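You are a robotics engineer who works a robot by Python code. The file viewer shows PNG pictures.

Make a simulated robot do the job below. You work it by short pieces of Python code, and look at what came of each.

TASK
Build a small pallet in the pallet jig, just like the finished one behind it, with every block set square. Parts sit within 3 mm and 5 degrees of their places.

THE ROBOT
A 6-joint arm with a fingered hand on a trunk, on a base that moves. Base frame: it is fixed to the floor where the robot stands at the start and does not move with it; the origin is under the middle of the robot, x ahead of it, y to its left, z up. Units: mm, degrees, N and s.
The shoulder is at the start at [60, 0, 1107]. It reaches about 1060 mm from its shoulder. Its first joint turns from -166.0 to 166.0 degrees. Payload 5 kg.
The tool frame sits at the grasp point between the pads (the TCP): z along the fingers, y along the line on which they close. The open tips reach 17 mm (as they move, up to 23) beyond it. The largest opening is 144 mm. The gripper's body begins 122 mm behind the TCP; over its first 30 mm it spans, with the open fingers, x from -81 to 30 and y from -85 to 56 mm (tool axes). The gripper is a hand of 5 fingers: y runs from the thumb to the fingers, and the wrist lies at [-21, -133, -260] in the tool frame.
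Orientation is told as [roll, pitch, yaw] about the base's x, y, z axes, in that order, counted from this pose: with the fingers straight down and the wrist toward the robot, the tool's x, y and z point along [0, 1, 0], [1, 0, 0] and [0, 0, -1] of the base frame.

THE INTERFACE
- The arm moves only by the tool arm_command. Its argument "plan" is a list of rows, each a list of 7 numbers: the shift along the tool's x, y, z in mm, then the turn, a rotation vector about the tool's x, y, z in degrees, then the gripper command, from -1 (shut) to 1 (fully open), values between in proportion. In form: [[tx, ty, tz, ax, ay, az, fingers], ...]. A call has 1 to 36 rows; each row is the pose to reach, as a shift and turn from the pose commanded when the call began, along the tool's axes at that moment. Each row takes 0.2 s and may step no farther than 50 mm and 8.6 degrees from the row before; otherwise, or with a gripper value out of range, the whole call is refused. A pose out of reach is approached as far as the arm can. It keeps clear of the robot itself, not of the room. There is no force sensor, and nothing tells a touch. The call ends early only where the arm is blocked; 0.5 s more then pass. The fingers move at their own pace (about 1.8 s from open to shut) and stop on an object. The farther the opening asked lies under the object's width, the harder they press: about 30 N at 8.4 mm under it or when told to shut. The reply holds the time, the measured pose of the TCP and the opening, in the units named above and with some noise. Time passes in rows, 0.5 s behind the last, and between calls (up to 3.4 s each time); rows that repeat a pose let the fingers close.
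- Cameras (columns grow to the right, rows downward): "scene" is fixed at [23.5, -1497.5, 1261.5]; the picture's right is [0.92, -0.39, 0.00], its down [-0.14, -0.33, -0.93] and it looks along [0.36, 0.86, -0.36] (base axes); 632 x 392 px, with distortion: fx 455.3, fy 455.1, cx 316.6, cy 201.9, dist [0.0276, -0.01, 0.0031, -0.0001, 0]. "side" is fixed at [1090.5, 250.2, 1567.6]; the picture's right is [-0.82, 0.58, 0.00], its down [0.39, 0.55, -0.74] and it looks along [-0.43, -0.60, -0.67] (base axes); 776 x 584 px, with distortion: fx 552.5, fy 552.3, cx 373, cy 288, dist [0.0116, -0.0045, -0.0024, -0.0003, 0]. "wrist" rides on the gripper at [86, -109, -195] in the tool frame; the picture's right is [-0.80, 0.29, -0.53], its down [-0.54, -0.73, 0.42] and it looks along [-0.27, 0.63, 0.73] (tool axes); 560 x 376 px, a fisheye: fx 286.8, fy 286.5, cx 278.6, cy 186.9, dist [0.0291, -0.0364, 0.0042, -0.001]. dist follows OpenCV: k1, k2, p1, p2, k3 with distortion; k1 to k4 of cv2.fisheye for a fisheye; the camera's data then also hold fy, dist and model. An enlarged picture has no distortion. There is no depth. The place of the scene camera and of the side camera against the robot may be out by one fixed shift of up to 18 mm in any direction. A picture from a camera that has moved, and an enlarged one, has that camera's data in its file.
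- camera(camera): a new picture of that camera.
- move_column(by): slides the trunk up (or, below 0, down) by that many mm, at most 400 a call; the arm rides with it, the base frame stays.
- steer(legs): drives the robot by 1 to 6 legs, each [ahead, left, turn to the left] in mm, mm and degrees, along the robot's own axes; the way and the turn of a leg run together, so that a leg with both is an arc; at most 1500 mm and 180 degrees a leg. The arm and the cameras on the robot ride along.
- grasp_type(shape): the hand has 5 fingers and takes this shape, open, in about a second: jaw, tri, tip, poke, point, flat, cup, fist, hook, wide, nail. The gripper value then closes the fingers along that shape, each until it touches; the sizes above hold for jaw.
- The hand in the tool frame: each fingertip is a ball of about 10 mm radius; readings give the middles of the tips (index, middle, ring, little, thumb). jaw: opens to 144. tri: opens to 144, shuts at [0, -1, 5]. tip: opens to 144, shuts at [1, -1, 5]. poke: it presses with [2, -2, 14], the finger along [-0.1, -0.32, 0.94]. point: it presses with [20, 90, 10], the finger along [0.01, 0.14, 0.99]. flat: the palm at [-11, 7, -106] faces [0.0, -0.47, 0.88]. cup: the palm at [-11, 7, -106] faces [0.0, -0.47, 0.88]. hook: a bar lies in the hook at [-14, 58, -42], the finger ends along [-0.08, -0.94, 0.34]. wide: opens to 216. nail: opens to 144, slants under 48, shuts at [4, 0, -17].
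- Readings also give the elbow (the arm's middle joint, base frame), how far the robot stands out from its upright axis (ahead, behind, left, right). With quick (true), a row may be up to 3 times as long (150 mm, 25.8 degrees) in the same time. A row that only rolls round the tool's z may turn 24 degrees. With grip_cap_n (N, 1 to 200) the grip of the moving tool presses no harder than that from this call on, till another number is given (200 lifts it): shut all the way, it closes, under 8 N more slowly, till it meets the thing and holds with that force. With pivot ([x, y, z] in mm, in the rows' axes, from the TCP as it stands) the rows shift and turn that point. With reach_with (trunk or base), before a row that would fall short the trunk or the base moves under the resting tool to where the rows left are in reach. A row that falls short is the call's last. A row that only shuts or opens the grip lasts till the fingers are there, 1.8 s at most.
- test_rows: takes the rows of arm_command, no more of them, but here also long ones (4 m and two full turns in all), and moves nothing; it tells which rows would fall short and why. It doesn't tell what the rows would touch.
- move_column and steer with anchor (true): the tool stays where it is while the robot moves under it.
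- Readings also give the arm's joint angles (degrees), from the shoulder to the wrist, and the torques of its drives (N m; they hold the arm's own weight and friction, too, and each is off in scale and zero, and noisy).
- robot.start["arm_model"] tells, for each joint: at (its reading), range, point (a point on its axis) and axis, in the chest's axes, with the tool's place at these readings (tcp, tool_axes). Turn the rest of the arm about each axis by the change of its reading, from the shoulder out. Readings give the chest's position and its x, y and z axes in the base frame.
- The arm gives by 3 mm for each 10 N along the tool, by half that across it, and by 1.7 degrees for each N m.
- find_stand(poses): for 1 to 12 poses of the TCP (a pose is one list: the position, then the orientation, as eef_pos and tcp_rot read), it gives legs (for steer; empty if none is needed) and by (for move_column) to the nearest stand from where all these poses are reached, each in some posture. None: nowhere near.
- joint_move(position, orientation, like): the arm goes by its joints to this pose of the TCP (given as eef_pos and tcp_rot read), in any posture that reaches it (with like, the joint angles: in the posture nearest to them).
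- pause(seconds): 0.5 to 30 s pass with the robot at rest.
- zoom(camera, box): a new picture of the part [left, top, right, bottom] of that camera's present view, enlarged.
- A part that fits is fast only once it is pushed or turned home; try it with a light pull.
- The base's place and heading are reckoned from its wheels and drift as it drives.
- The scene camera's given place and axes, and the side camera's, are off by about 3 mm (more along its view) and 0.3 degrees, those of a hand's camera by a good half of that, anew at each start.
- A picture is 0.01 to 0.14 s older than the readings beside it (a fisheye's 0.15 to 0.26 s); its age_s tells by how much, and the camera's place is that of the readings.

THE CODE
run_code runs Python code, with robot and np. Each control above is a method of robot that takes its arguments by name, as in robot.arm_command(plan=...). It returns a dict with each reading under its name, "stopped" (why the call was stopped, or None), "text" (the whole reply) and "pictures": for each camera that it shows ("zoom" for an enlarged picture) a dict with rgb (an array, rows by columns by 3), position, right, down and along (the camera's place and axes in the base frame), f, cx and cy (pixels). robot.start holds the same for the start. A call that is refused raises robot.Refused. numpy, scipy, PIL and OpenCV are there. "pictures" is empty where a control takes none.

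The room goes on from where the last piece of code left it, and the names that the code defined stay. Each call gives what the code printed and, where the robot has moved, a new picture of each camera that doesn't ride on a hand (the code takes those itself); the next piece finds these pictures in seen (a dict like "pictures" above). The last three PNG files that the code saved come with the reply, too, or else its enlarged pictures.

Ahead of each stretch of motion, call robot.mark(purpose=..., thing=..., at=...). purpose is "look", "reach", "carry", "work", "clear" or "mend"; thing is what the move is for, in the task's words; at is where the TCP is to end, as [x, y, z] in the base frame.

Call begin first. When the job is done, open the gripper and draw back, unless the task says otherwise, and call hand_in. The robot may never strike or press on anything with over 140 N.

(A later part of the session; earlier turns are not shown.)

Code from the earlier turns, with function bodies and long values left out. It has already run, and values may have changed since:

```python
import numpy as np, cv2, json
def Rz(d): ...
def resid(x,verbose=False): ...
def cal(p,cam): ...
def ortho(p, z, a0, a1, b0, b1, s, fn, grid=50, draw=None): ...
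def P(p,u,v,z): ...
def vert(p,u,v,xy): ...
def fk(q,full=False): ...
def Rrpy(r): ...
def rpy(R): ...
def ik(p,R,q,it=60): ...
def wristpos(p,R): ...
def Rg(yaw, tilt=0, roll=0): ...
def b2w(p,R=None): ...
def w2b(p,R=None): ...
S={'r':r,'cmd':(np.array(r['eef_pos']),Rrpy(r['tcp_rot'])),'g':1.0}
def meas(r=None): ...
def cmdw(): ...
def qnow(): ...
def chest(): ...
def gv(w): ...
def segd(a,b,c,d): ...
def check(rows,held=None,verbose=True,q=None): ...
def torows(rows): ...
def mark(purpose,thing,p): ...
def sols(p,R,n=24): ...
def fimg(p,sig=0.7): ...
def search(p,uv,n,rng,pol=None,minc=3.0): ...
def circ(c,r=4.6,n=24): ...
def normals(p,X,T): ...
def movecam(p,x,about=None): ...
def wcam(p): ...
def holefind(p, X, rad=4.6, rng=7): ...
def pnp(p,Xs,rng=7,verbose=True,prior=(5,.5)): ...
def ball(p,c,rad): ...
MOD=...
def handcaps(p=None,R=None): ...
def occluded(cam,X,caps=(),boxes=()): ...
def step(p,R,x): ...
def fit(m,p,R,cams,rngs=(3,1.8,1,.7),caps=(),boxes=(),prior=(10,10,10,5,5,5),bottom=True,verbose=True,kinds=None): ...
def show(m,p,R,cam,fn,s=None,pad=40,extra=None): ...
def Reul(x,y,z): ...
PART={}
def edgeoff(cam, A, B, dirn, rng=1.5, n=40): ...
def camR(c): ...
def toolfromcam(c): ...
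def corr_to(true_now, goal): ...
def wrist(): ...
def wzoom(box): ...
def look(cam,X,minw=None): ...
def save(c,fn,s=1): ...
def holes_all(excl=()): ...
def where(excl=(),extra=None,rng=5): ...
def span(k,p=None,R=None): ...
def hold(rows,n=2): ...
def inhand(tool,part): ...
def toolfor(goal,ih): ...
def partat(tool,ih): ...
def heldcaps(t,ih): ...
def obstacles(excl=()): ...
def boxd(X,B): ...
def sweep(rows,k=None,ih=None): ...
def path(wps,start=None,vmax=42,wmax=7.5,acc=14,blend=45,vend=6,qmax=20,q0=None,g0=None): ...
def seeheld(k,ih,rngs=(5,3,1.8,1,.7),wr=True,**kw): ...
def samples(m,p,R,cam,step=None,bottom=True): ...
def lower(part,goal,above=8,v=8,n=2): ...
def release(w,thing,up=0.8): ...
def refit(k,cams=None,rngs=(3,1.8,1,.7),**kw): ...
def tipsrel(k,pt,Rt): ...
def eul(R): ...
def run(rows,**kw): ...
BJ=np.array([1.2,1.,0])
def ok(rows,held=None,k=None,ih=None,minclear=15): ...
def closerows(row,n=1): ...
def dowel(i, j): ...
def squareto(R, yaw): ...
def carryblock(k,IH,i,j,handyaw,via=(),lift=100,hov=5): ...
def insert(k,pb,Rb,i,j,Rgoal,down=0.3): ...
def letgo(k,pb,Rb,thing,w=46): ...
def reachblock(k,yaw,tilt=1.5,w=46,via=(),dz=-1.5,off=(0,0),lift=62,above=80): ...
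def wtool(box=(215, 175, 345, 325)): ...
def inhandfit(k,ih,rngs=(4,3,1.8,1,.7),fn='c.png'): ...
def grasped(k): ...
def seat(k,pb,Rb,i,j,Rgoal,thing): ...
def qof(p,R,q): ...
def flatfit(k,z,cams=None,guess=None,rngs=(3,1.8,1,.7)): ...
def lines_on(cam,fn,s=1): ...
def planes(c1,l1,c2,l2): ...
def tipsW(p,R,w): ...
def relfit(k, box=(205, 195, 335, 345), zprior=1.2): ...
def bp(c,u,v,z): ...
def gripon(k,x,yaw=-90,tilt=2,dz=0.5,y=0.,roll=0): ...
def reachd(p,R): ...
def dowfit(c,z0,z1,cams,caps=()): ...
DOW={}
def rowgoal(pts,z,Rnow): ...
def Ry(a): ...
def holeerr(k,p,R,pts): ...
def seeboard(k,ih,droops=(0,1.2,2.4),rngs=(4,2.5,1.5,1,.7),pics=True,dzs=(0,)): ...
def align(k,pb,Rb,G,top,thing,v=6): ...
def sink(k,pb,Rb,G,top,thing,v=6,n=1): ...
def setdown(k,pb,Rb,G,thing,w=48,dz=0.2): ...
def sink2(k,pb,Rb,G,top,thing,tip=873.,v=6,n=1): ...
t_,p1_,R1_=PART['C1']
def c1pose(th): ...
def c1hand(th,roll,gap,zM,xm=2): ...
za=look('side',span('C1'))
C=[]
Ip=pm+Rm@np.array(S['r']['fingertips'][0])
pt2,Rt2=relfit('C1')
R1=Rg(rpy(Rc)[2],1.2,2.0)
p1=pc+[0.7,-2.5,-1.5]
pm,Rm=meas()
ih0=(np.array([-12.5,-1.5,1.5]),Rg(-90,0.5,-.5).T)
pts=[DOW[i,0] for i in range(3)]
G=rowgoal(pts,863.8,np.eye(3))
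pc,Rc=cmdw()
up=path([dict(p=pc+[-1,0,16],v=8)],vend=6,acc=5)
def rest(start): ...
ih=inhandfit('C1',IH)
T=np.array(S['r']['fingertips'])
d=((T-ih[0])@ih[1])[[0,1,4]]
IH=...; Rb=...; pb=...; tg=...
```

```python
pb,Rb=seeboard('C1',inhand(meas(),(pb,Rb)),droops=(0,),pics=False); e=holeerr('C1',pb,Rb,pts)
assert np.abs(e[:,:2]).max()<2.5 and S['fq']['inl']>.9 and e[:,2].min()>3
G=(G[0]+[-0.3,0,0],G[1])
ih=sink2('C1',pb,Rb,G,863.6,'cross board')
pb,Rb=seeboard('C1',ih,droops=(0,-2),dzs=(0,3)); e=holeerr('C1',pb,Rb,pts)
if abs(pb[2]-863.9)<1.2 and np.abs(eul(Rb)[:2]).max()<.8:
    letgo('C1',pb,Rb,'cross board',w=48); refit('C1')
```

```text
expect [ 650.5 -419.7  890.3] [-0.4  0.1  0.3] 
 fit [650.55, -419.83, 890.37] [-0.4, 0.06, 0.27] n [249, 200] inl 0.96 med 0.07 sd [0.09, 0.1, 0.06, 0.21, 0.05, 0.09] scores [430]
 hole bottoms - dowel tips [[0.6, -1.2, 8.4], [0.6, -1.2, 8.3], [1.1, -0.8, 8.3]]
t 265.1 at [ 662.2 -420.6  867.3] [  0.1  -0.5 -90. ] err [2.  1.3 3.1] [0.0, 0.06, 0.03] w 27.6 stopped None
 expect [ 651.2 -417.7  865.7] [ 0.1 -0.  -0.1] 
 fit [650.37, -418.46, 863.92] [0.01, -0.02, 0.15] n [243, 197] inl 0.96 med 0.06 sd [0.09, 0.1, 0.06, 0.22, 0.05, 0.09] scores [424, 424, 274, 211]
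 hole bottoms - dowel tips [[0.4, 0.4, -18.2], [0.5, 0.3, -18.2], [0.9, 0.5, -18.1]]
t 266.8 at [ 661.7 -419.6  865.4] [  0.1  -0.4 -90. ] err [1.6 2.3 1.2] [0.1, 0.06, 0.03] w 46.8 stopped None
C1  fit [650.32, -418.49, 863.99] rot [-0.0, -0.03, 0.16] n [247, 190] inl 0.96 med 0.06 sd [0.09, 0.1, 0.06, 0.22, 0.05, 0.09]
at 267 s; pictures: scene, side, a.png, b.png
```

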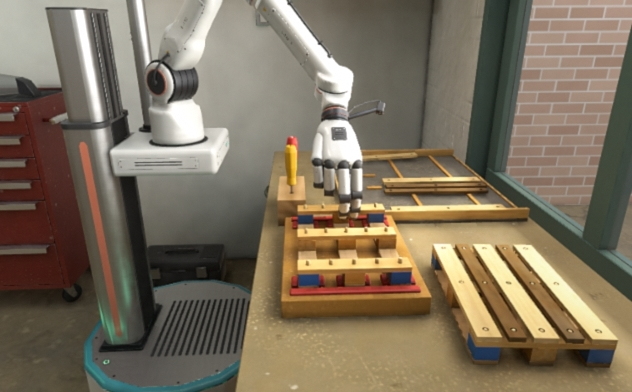

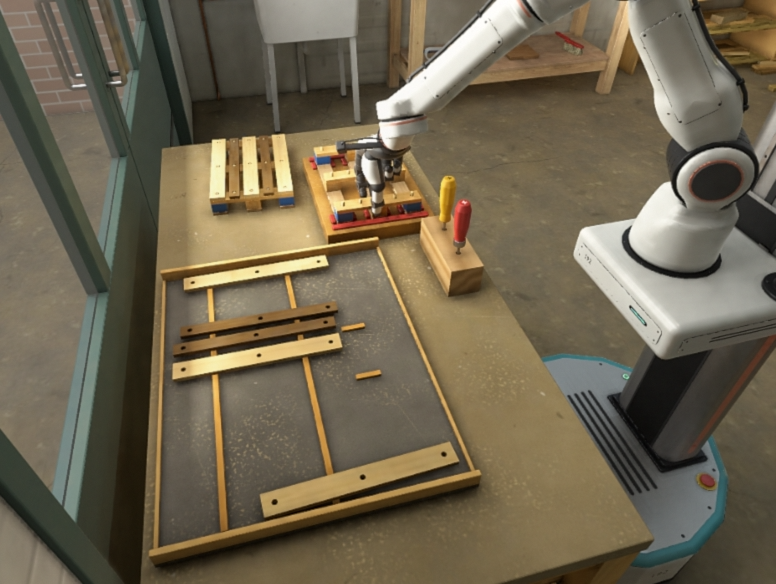

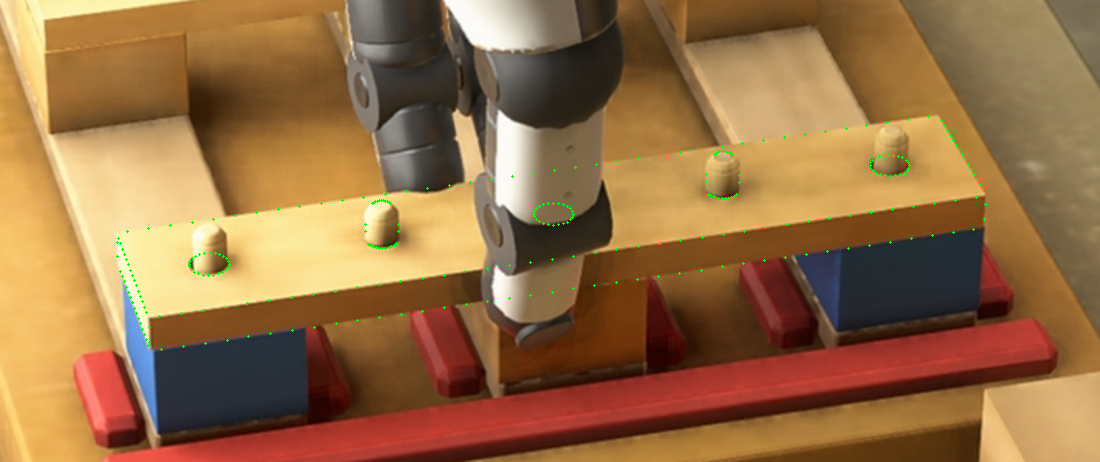

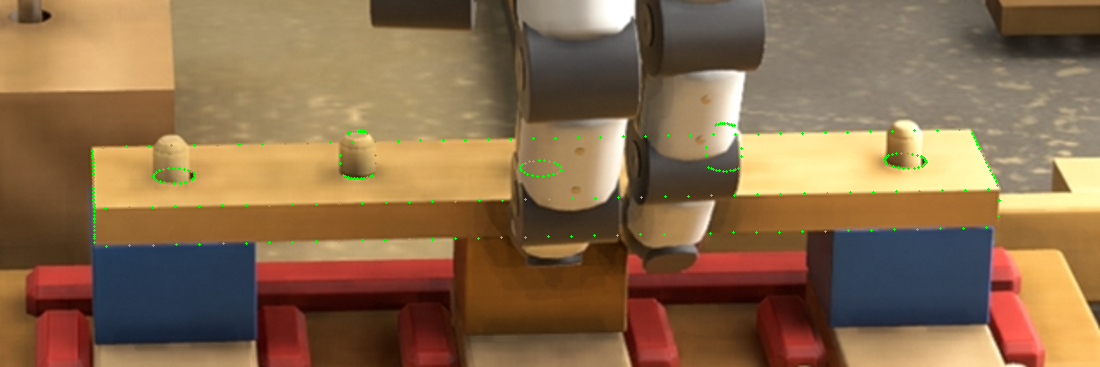

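```python
for k in ['W2','D2','D1','W1']: flatfit(k,809.1,cams=[look('side',span(k))])
Fm=np.array([1.0,33.8,6.0])
def fingerpose(k,x,g,h,side=-1,tilt=2,dyaw=0,F=Fm,roll=0):
    # fingers' ball centres g mm outside the board's side (side=-1: its -y side), h mm over its top
    t,p,R=PART[k]; Rt=Rz(dyaw)@R@Rg(90*side,tilt,roll); q=p+R@[x,side*(MOD[t]['W']/2+g),h]
    return q-Rt@F,Rt
BT2=np.array([0.2,2.3,0.7])
A=fingerpose('W2',-48,8.5,6); B=fingerpose('W2',-48,4.0,-4.0,dyaw=-1.5); print(A[0],B[0],reachd(*B))
pc,Rc=cmdw()
rows=hold(path([dict(p=pc+[0,0,62],v=26,r=32),dict(p=A[0]-BT2+[-25,-40,92],R=A[1],w=48,r=55),dict(p=A[0]-BT2+[0,0,22],v=22,r=14),dict(p=A[0]-BT2,v=8,r=2),dict(p=B[0]-BT2,R=B[1],v=4.5)],vmax=46,vend=3),2)
o=ok(rows)
```

```text
W2  fit [965.39, -66.63, 809.1] rot [-0.0, -0.0, -0.12] n [283] inl 1.00 med 0.05 sd [0.1, 0.09, 0.06, 0.03, 0.03, 0.05]
D2  fit [965.32, -118.56, 809.09] rot [0.0, 0.0, -0.11] n [273] inl 1.00 med 0.07 sd [0.11, 0.1, 0.07, 0.03, 0.03, 0.05]
D1  fit [952.85, -160.11, 809.1] rot [0.0, 0.0, -0.68] n [250] inl 1.00 med 0.07 sd [0.12, 0.1, 0.06, 0.04, 0.03, 0.06]
W1  fit [945.1, -300.25, 809.1] rot [-0.0, 0.0, 0.65] n [283] inl 1.00 med 0.08 sd [0.1, 0.12, 0.06, 0.04, 0.03, 0.07]
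[916.4 -59.  819.9] [917.3 -54.5 809.9] 712.668779011429
rows 24 qmin [ -8.5  23.9  55.7 -69.9  43.6  86.4] qmax [ 31.2  63.5 107.9 -65.1  87.5  94. ] 
  qend [ -8.5  63.5  55.7 -65.8  87.5  91.1] min|q5| 43.6 ikerr 0.0 maxdq 7.0 reach 713.0 clear 74 (0, 6)
sweep 4|C1 18|C1 37|BB2d 37|C1d 41|C1d 60|C1 79|wallR 87|wallR 92|D1 91|D2 89|D2 82|W2 70|W2 55|W2 37|D2 22|D2 15|D2 8|D2 2|D2 0|W2 -2|W2 -4|W2 -4|W2 -4|W2
at 267 s; pictures: scene, side, 505_zoom.png, 506_zoom.png, 507_zoom.png
```

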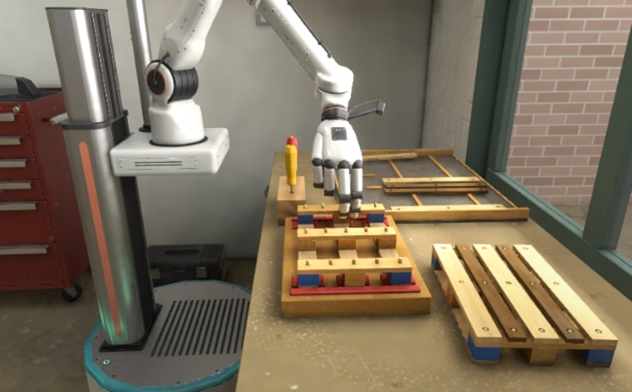

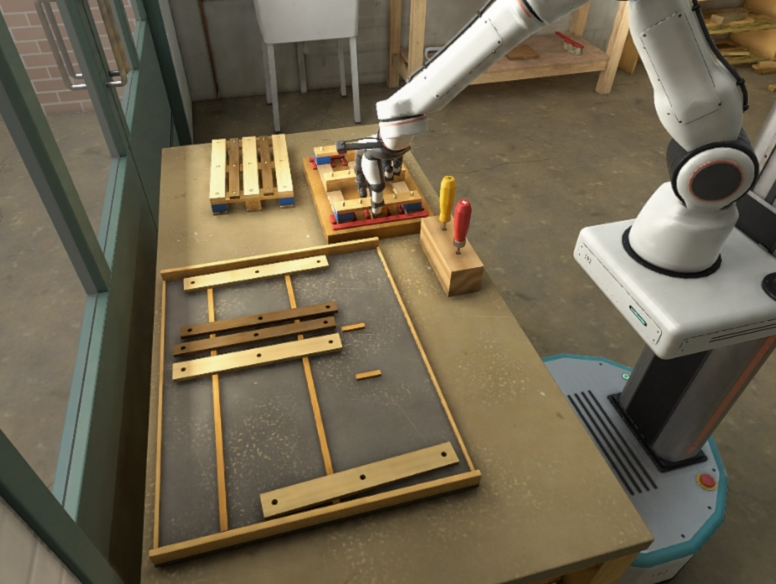

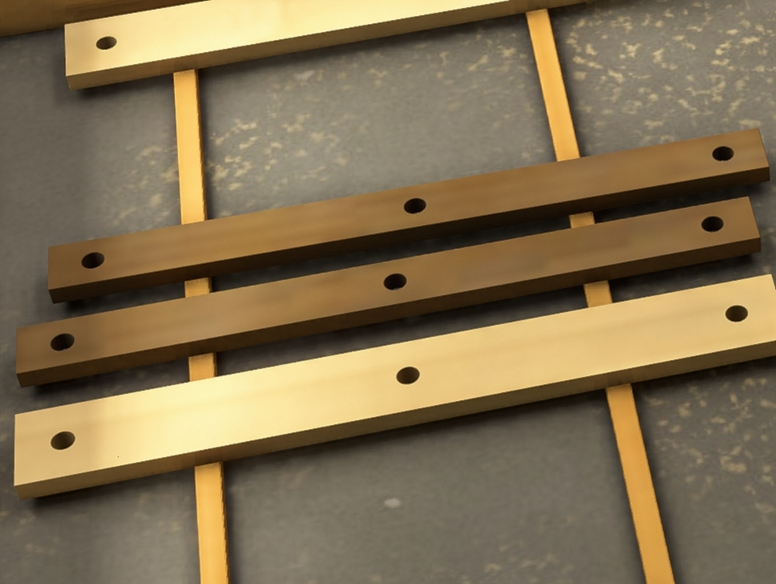

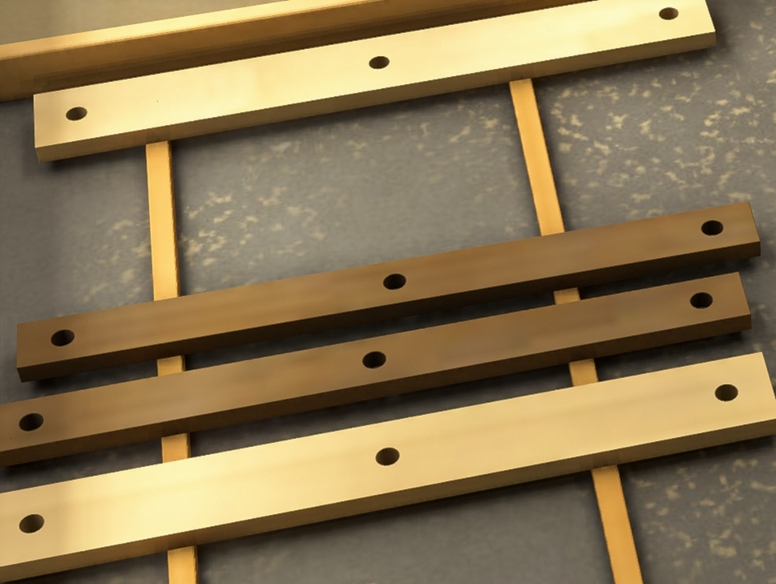

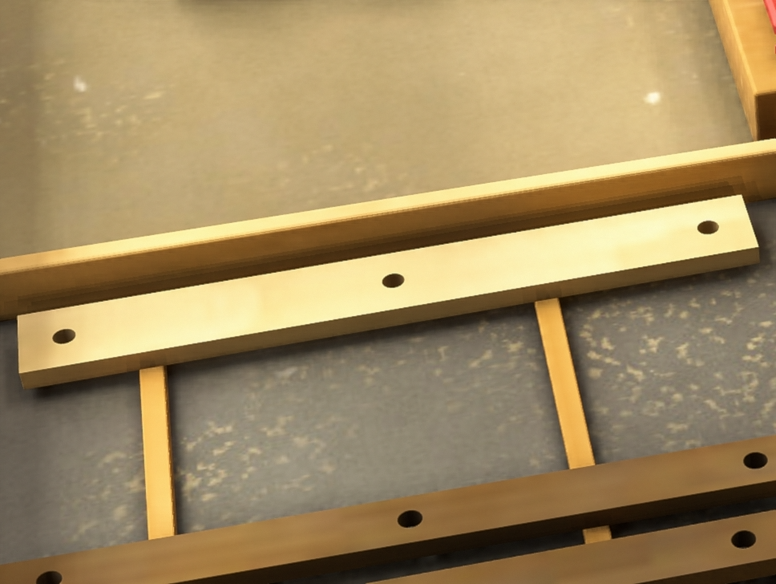

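```python
def relpose(k,guess,rngs=(6,4,3,1.8,1,.7),box=(205,195,335,345)):
    # part seen by the wrist camera, with the tool's pose as read
    pm,Rm=meas(); ih=inhand((pm,Rm),guess); z=wtool(box)
    a=fit(MOD[PART[k][0]],ih[0],ih[1],[z],caps=handcaps(np.zeros(3),np.eye(3)),rngs=rngs,prior=(5,5,1,.2,.2,4)); show(MOD[PART[k][0]],*a,z,'c.png',pad=120)
    T=np.array(S['r']['fingertips']); d=((T-a[0])@a[1])[[0,1,4]]; print(' tips in part frame',d.round(1).tolist()); return a,d
mark('reach','deck board',rows[-1][0]); r=run(rows)
t_,p_,R_=PART['W2']; gs=(p_+[0,4,0],Rz(-2)@R_)
a,d=relpose('W2',gs)
pt,Rt,wf,x=where(excl=('W2',))
print((pt+np.array(S['r']['fingertips'])@Rt.T)[[0,1,4]])
```

```text
t 272.1 at [917.7 -54.4 810.6] [ -0.3  -2.  -91.8] err [0.6 2.4 1.4] [0.01, 0.3, -0.19] w 48.6 stopped None
  fit [48.3, 6.93, 1.81] rot [-178.02, 0.3, 1.12] n [69] inl 1.00 med 0.01 sd [0.36, 0.91, 1.62, 0.55, 0.59, 0.44]
 tips in part frame [[-35.7, -28.5, -1.9], [-59.6, -27.5, -1.9], [-49.2, 40.7, -3.2]]
pnp 6 [-1.5, 0.46, 0.95, 0.23, -0.01, 0.52] res px [0.04, 0.01, 0.05, 0.1, 0.01, 0.08]
 true tcp [916.9 -54.6 811. ] [-0.31, -1.87, -91.04] | vs cam-reading [-0.4  0.4  0.5] vs reading [-0.8 -0.3  0.4] vs cmd [-0.2  2.1  1.8]
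[[928.4 -89.6 807.1]
 [904.5 -87.8 807.1]
 [917.4 -20.  805.9]]
at 272 s; pictures: scene, side, c.png
```

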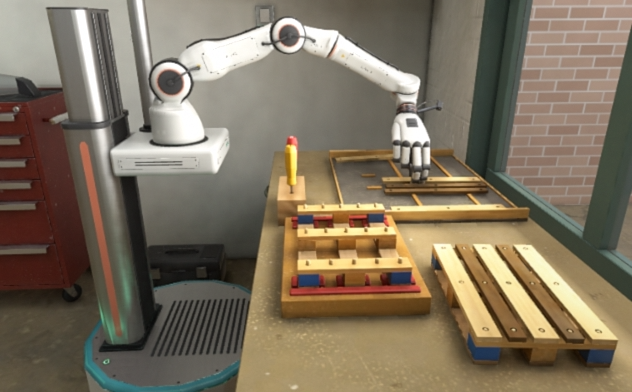

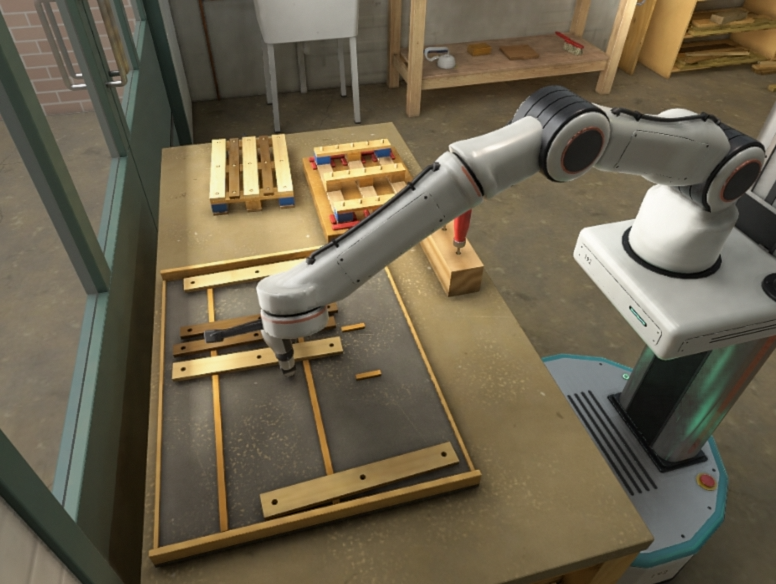

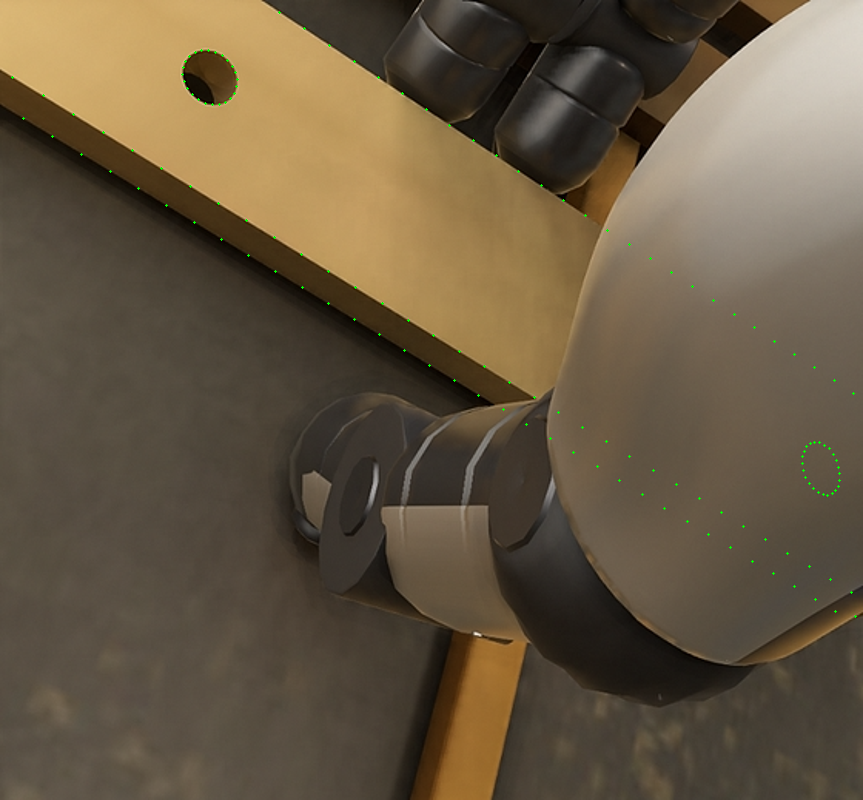

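```python
pc,Rc=cmdw(); p1=pc+[0.3,-1.0,-1.7]; R1=Rg(rpy(Rc)[2],1.5,0)
mark('reach','deck board',p1); r=run([(p1,R1,S['g']),(p1,R1,-1.)],grip_cap_n=15)
ih0=(np.array([48.,-2.5,0.5]),Rg(-90,1.5).T)
IH=inhandfit('W2',ih0,rngs=(5,3,1.8,1,.7)); T=np.array(S['r']['fingertips']); print(' tips in part frame',((T-IH[0])@IH[1])[[0,1,4]].round(1).tolist())
print(partat(meas(),IH)[0],eul(partat(meas(),IH)[1]))
def dowels_now():
    for j in range(3):
        X=np.array([dowel(i,j)+[da,0,dz] for i in (0,2) for da in (-10,10) for dz in (25,45)]); cams=[look('side',X),look('scene',X)]
        kc=['C1','C3','C2'][j]; out=[]
        for i in range(3):
            q,e=dowfit(DOW[i,j],863.2,873,cams,handcaps()); out.append((q-DOW[i,j]).round(1).tolist()); DOW2[2*i,j]=q
        for i,x in ((1,-40.92),(3,40.92)):
            c=PART[kc][1]+Rz(eul(PART[kc][2])[2]%180 if abs(eul(PART[kc][2])[2])>90 else eul(PART[kc][2])[2])@[x,0,9]
            q,e=dowfit(c,863.2,873,cams,handcaps()); out.append((q-c).round(1).tolist()); DOW2[i,j]=q
        print(j,out)
DOW2={}; dowels_now()
for i in range(5): print(i,[DOW2[i,j].round(2).tolist() for j in range(3)])
```

```text
t 273.8 at [918.5 -55.1 810.2] [  0.   -1.3 -91.7] err [1.1 2.7 2.7] [0.2, -0.01, -0.08] w 32.4 stopped None
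 in hand  fit [48.25, -0.6, 0.83] rot [-178.79, 0.26, 3.53] n [60] inl 1.00 med 0.01 sd [0.63, 1.76, 3.21, 1.73, 3.81, 2.38]
 tips in part frame [[-34.4, -26.9, -2.6], [-58.5, -26.3, -3.4], [-49.8, 26.0, -3.6]]
[966.8 -56.  809.4] [-0.1 -0.3 -5.2]
0 [[-0.3, -1.4, 0.5], [-0.1, 0.0, 0.0], [0.2, -1.1, 0.5], [-0.0, 0.9, -0.2], [-0.3, -1.5, 0.7]]
1 [[0.0, -0.3, 0.0], [-0.1, -0.3, 0.1], [0.3, -0.1, -0.0], [-0.1, -0.3, 0.3], [-0.0, -0.3, 0.4]]
2 [[0.2, 0.1, 0.0], [0.1, -0.1, 0.0], [0.2, 0.1, 0.0], [0.2, 0.1, 0.1], [0.1, 0.1, 0.1]]
0 [[567.84, -420.51, 873.57], [567.76, -551.28, 873.04], [567.53, -682.78, 873.03]]
1 [[609.39, -417.74, 872.75], [607.9, -550.74, 873.22], [608.12, -682.74, 873.08]]
2 [[649.83, -418.7, 873.1], [649.44, -550.87, 873.15], [649.3, -682.25, 873.06]]
3 [[690.98, -419.89, 873.7], [689.82, -550.44, 873.26], [689.87, -682.59, 873.1]]
4 [[731.5, -419.79, 873.5], [731.5, -550.53, 873.09], [731.23, -682.21, 873.07]]
at 274 s; pictures: scene, side, c.png
```

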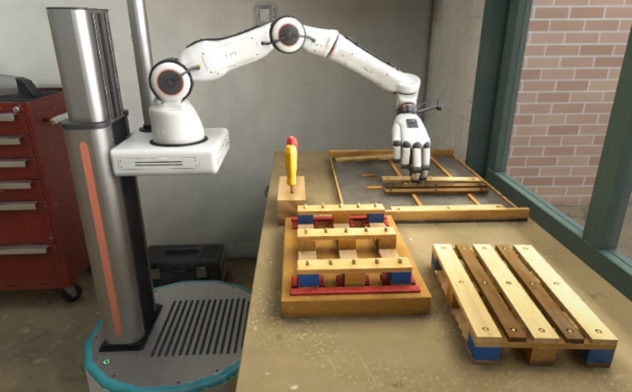

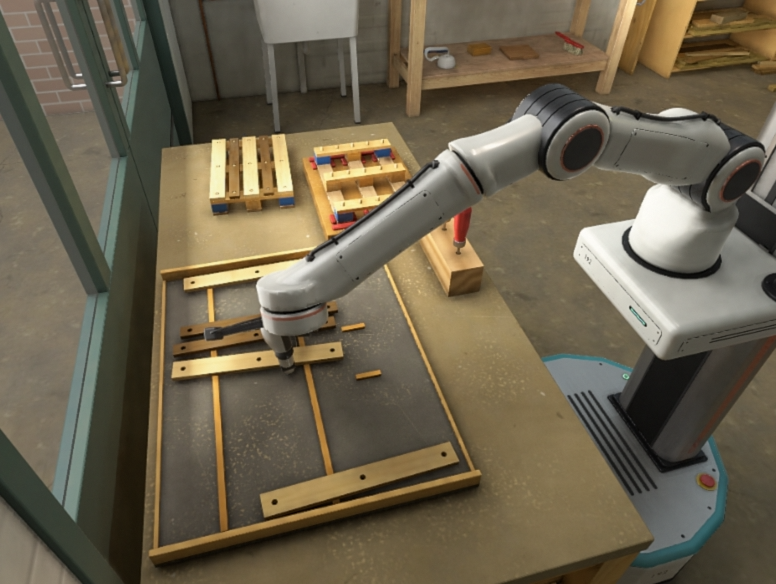

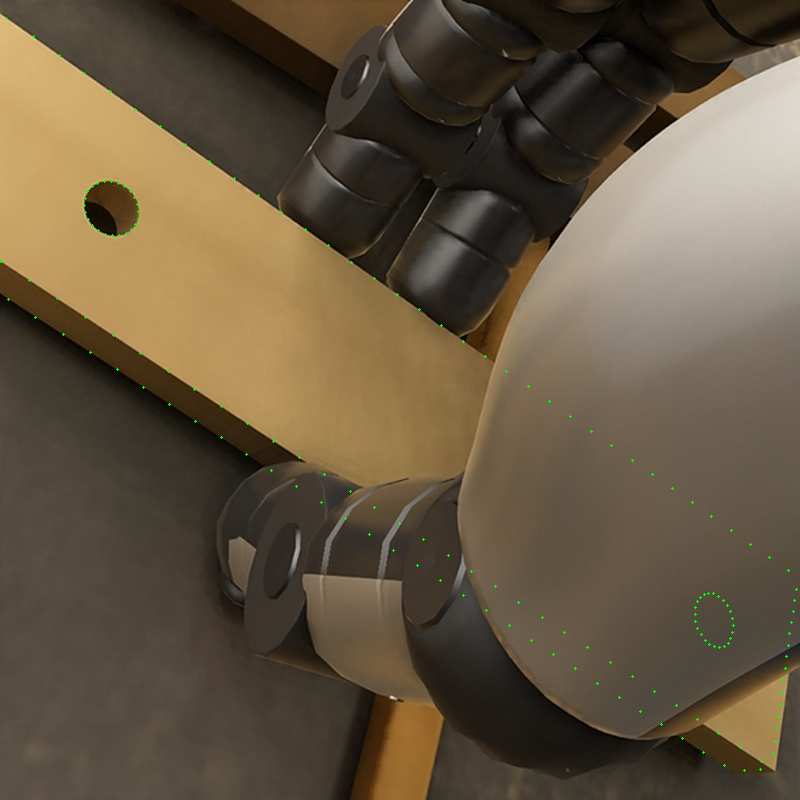

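```python
IH=(np.array([48.3,-1.8,1.0]),Rg(-90,1.5).T)
pts=[DOW[1,j] for j in (2,1,0)]; G=rowgoal(pts,872.9,Rz(90)); print(G[0],eul(G[1]))
tg=toolfor((G[0]+[0,0,18]-BJ,G[1]@Ry(-1.0)),IH); print(tg[0],rpy(tg[1]))
pc,Rc=cmdw(); up=path([dict(p=pc+[0,1,16],v=8)],vend=6,acc=5)
def rest(start): return hold(path([dict(p=pc+[0,0,100],v=28,r=55),dict(p=[890,-400,935],R=Rg(-18,1.5),r=110),dict(p=tg[0]+[8,0,38],R=tg[1],r=30),dict(p=tg[0],v=14)],vmax=46,start=start,q0=None),2)
o=ok(up+rest(up[-1][:2]),heldcaps('W',IH),'W2',IH); print(o[:,3:6].round(0).T)
```

```text
[ 649.6 -550.5  872.9] [ 0.   0.  89.8]
[ 650.  -599.8  891.1] [ 1.  -1.5 -0.2]
rows 29 qmin [  -8.1   37.1   56.2  -66.2   24.5 -103.7] qmax [63.  62.7 85.  29.1 90.8 90.6] 
  qend [  63.    50.9   66.4   28.    61.9 -103.7] min|q5| 24.5 ikerr 0.0 maxdq 19.4 reach 711.0 clear 99 (26, 8)
sweep 5|floor|10.0|floor 10|floor|15.4|floor 14|D2|20.5|floor 22|D2|33.0|D2 43|D2|51.3|D2 65|D2|72.8|D2 83|D2|88.0|D2 88|D1|93.7|D2 92|D2|96.4|D2 94|D1|99.1|D1 100|W1|89.4|wallR 89|wallR|87.6|wallR 85|wallR|90.4|wallR 88|wallR|89.1|C1 90|wallR|90.1|C1 95|wallR|91.3|C1 100|C1|94.8|C3 80|C1|74.5|C3 67|C1|60.7|BB3d 64|C3|49.9|BB3d 49|BB3d|47.9|BB3d 43|BB3d|47.4|C3d 46|C3d|45.1|C2d 44|C3d|38.9|BB2d 38|C3d|28.7|BB2d 27|C3|15.9|BB2d 20|C3|6.4|BB2d 20|C3|6.4|BB2d 20|C3|6.4|BB2d
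[[ -65.  -65.  -65.  -66.  -66.  -66.  -65.  -64.  -63.  -61.  -57.  -51.  -40.  -26.  -12.    2.   14.   22.   27.   29.   29.   28.   27.   26.   26.   27.
    28.   28.   28.]
 [  87.   88.   88.   89.   91.   90.   84.   74.   64.   54.   45.   36.   29.   26.   24.   26.   29.   34.   39.   44.   50.   55.   61.   63.   63.   63.
    62.   62.   62.]
 [  91.   90.   90.   89.   87.   84.   82.   80.   77.   73.   66.   56.   41.   21.    2.  -18.  -37.  -55.  -67.  -77.  -85.  -92.  -97. -100. -102. -103.
  -104. -104. -104.]]
at 274 s; pictures: scene, side
```

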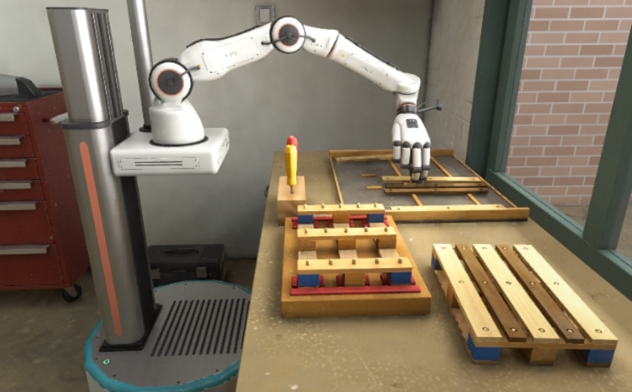

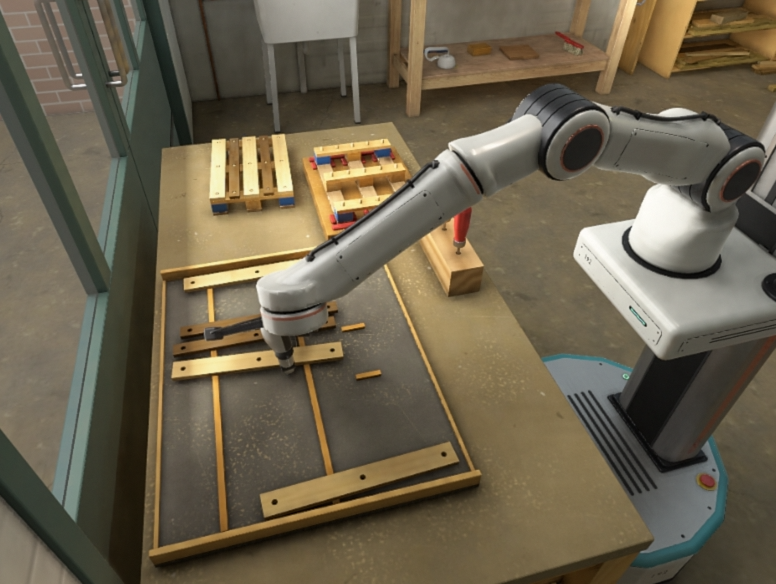

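```python
def liftcheck(k,IH,up,thing,at):
    mark('carry',thing,at); run(up)
    z=wtool((205,170,355,345)); m=MOD[PART[k][0]]; best=None
    for dy in (0,2,-2):
        a=fit(m,IH[0],IH[1]@Rz(dy)@Ry(.7*np.sign(IH[0][0])),[z],caps=handcaps(np.zeros(3),np.eye(3)),rngs=(4,3,1.8,1,.7),prior=(4,2,1,2,2,6),verbose=False); q=S['fq']; sc=q['inl']*sum(q['n'])
        if best is None or sc>best[0]: best=(sc,a,q)
    _,ih,q=best; show(m,*ih,z,'c.png',pad=90)
    T=np.array(S['r']['fingertips']); d=((T-ih[0])@ih[1])[[0,1,4]]; rel=eul(IH[1].T@ih[1]); print(' in hand',ih[0],rel,q['n'],round(q['inl'],2),'tips',d.round(1).tolist())
    return ih,(q['inl']>.85 and d[:,2].mean()<-1.8 and np.abs(rel[:2]).max()<4)
ih,good=liftcheck('W2',IH,up,'deck board',tg[0])
if good:
    rows=rest(None); r=run(rows)
    pb,Rb=seeboard('W2',IH,droops=(0,1,2),dzs=(0,-1.5)); e=holeerr('W2',pb,Rb,pts)
```

```text
t 275.4 at [918.8 -56.6 824.2] [ -0.1  -1.4 -91.8] err [1.4 0.2 0.7] [0.1, 0.1, -0.18] w 31.6 stopped None
 in hand [48.4  0.   1.5] [ 0.5  1.  -3.3] [66] 0.98 tips [[-35.0, -26.0, -4.1], [-59.5, -25.8, -3.2], [-50.2, 26.2, -4.2]]
t 281.5 at [ 650.3 -598.   890.3] [ 1.1 -1.3 -0.3] err [ 0.3  1.8 -0.8] [0.1, 0.2, -0.11] w 31.4 stopped None
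 expect [ 648.8 -549.7  890.2] [ 0.2 -1.1 89.7] 
 fit [650.61, -549.75, 888.43] [-0.1, 0.37, 88.37] n [243, 131] inl 0.98 med 0.07 sd [0.08, 0.19, 0.1, 0.05, 0.58, 0.04] scores [368, 368, 368, 368, 368, 368]
 hole bottoms - dowel tips [[-2.3, 0.7, 7.3], [1.0, 0.7, 6.4], [4.5, 0.6, 5.5]]
at 282 s; pictures: scene, side, c.png, a.png, b.png
```

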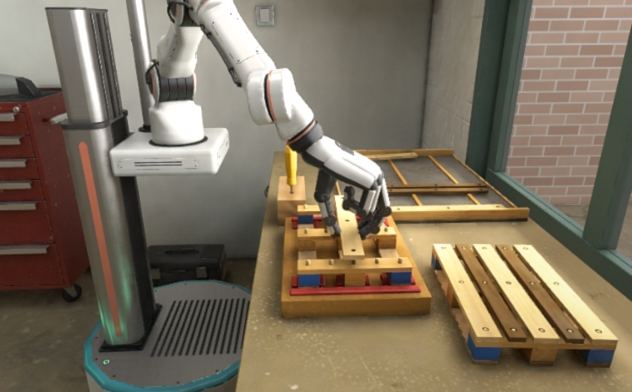

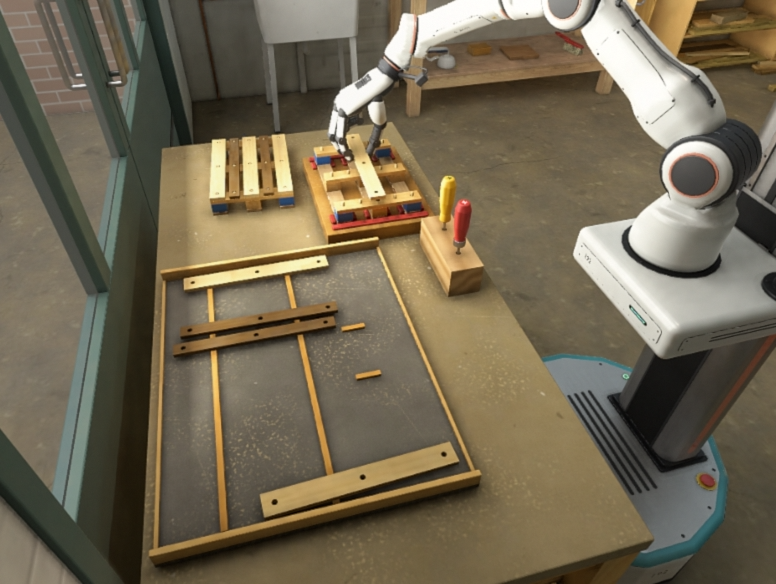

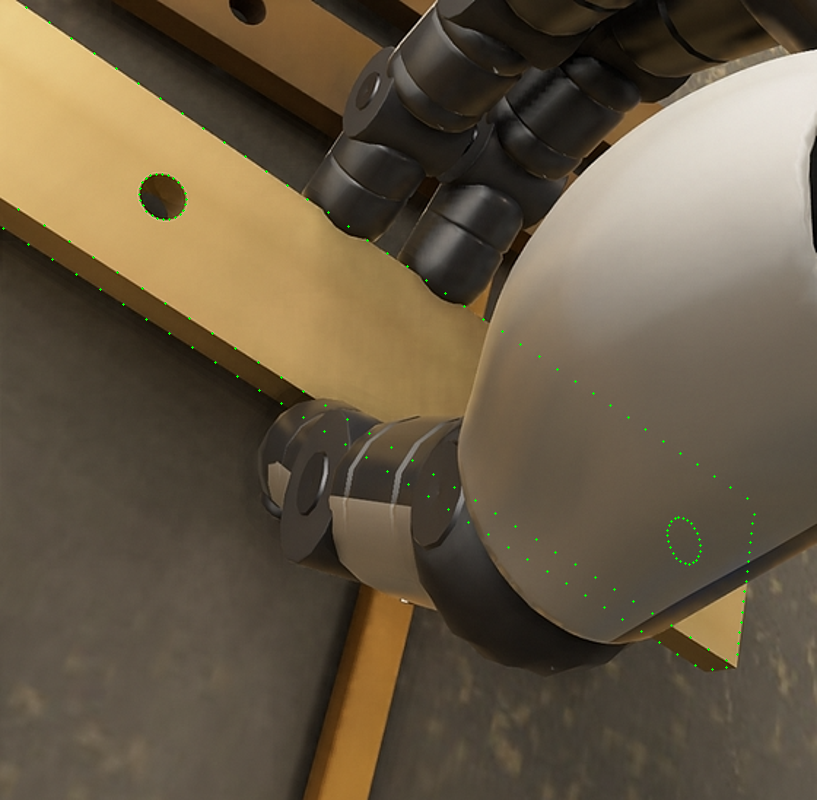

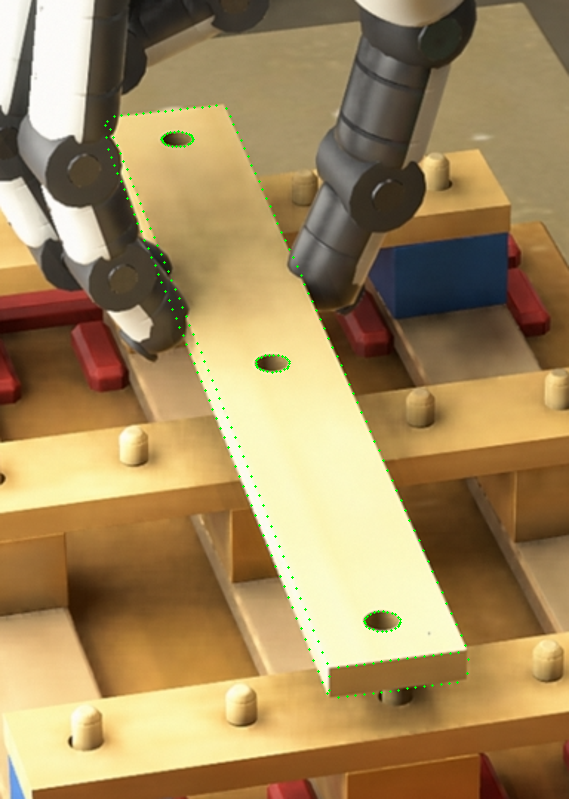

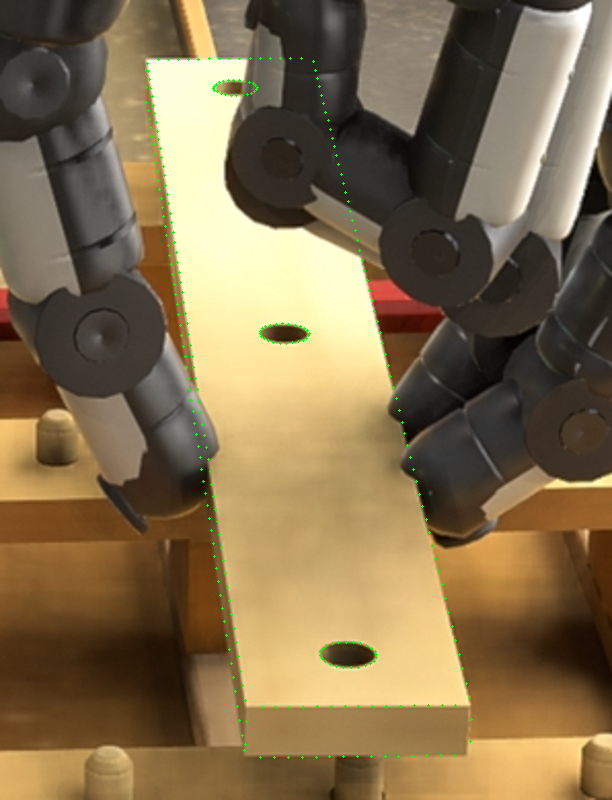

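```python
pb,Rb=seeboard('W2',inhand(meas(),(pb,Rb)),droops=(0,),pics=False); e=holeerr('W2',pb,Rb,pts)
ih=align('W2',pb,Rb,G,885.2,'deck board')
pb,Rb=seeboard('W2',ih,droops=(0,.6)); e=holeerr('W2',pb,Rb,pts)
if np.abs(e[:,:2]).max()<1.8 and S['fq']['inl']>.9 and e[:,2].min()>.5:
    ih=sink2('W2',pb,Rb,G,872.9,'deck board')
    pb,Rb=seeboard('W2',ih,droops=(0,-1.5,-3),dzs=(0,3)); e=holeerr('W2',pb,Rb,pts)
```

```text
expect [ 650.6 -549.7  888.4] [-0.1  0.4 88.4] 
 fit [650.64, -549.73, 888.43] [-0.08, 0.38, 88.36] n [242, 132] inl 0.98 med 0.08 sd [0.08, 0.19, 0.1, 0.05, 0.6, 0.04] scores [367]
 hole bottoms - dowel tips [[-2.3, 0.7, 7.3], [1.1, 0.8, 6.4], [4.5, 0.6, 5.5]]
t 282.5 at [ 651.6 -598.6  886.3] [ 1.5 -1.1  1.2] err [ 1.4  2.  -1.2] [0.12, 0.34, -0.08] w 30.3 stopped None
 expect [ 650.6 -550.3  884.8] [ 0.1 -0.  89.9] 
 fit [648.76, -551.63, 884.53] [0.18, 0.88, 90.2] n [242, 139] inl 0.99 med 0.07 sd [0.08, 0.2, 0.1, 0.05, 0.53, 0.04] scores [376, 376]
 hole bottoms - dowel tips [[0.0, -1.3, 4.5], [-0.9, -1.2, 2.5], [-1.7, -1.3, 0.4]]
at 283 s; pictures: scene, side, a.png, b.png
```

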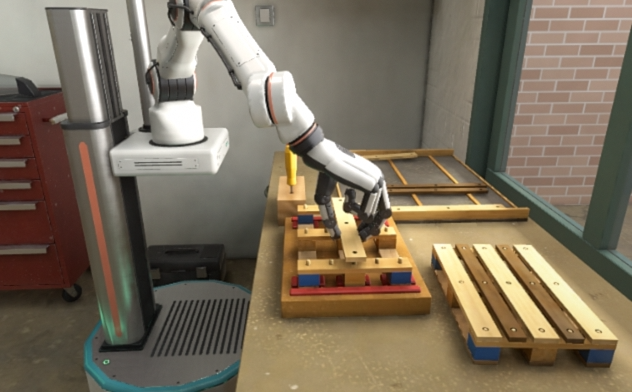

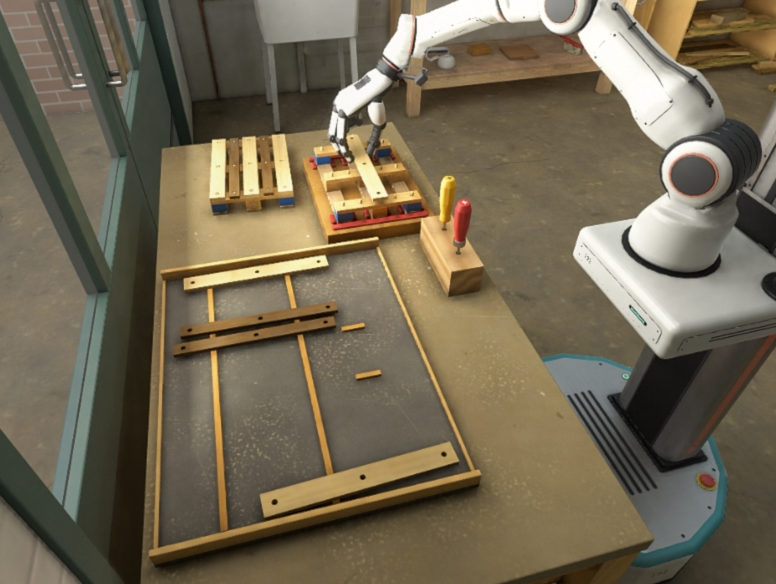

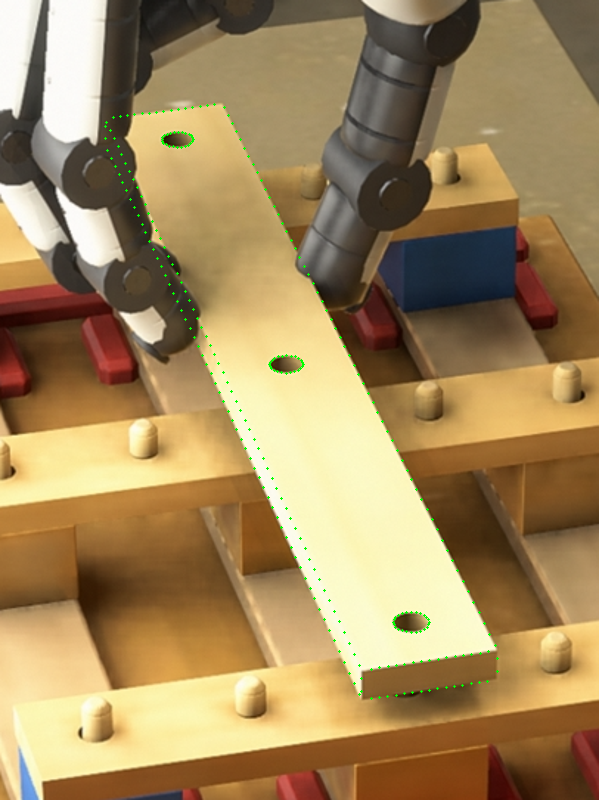

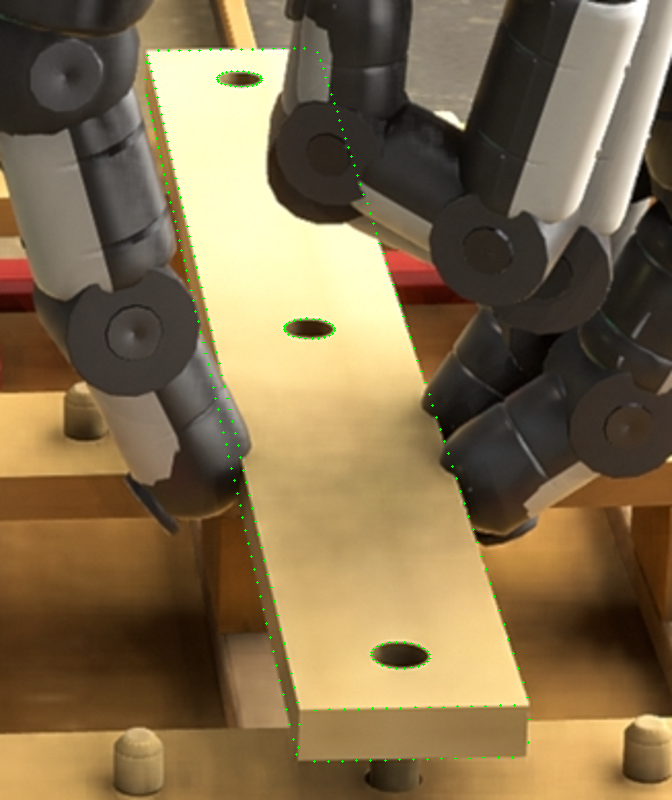

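```python
pb,Rb=seeboard('W2',inhand(meas(),(pb,Rb)),droops=(0,.6),pics=False); e=holeerr('W2',pb,Rb,pts)
assert S['fq']['inl']>.9 and np.abs(e[:,:2]).max()<3
ih=sink2('W2',pb,Rb,G,872.9,'deck board')
pb,Rb=seeboard('W2',ih,droops=(0,-1.5,-3),dzs=(0,3)); e=holeerr('W2',pb,Rb,pts)
```

```text
expect [ 648.8 -551.6  884.5] [ 0.2  0.9 90.2] 
 fit [648.73, -551.64, 884.51] [0.19, 0.88, 90.21] n [241, 141] inl 0.98 med 0.07 sd [0.08, 0.19, 0.09, 0.05, 0.53, 0.04] scores [375, 375]
 hole bottoms - dowel tips [[-0.0, -1.3, 4.5], [-0.9, -1.2, 2.4], [-1.7, -1.3, 0.4]]
t 283.7 at [ 651.6 -598.9  875.9] [ 2.5 -1.6  0.7] err [0.9 0.6 0.7] [0.24, 0.04, -0.19] w 29.6 stopped None
 expect [ 649.1 -551.9  874.9] [-0.3 -0.1 89.7] 
 fit [650.04, -550.11, 874.53] [-0.06, -0.18, 89.72] n [241, 124] inl 0.98 med 0.07 sd [0.08, 0.2, 0.09, 0.05, 0.56, 0.04] scores [356, 356, 356, 356, 236, 205]
 hole bottoms - dowel tips [[0.2, 0.3, -7.9], [0.5, 0.5, -7.5], [0.8, 0.4, -7.1]]
at 284 s; pictures: scene, side, a.png, b.png
```

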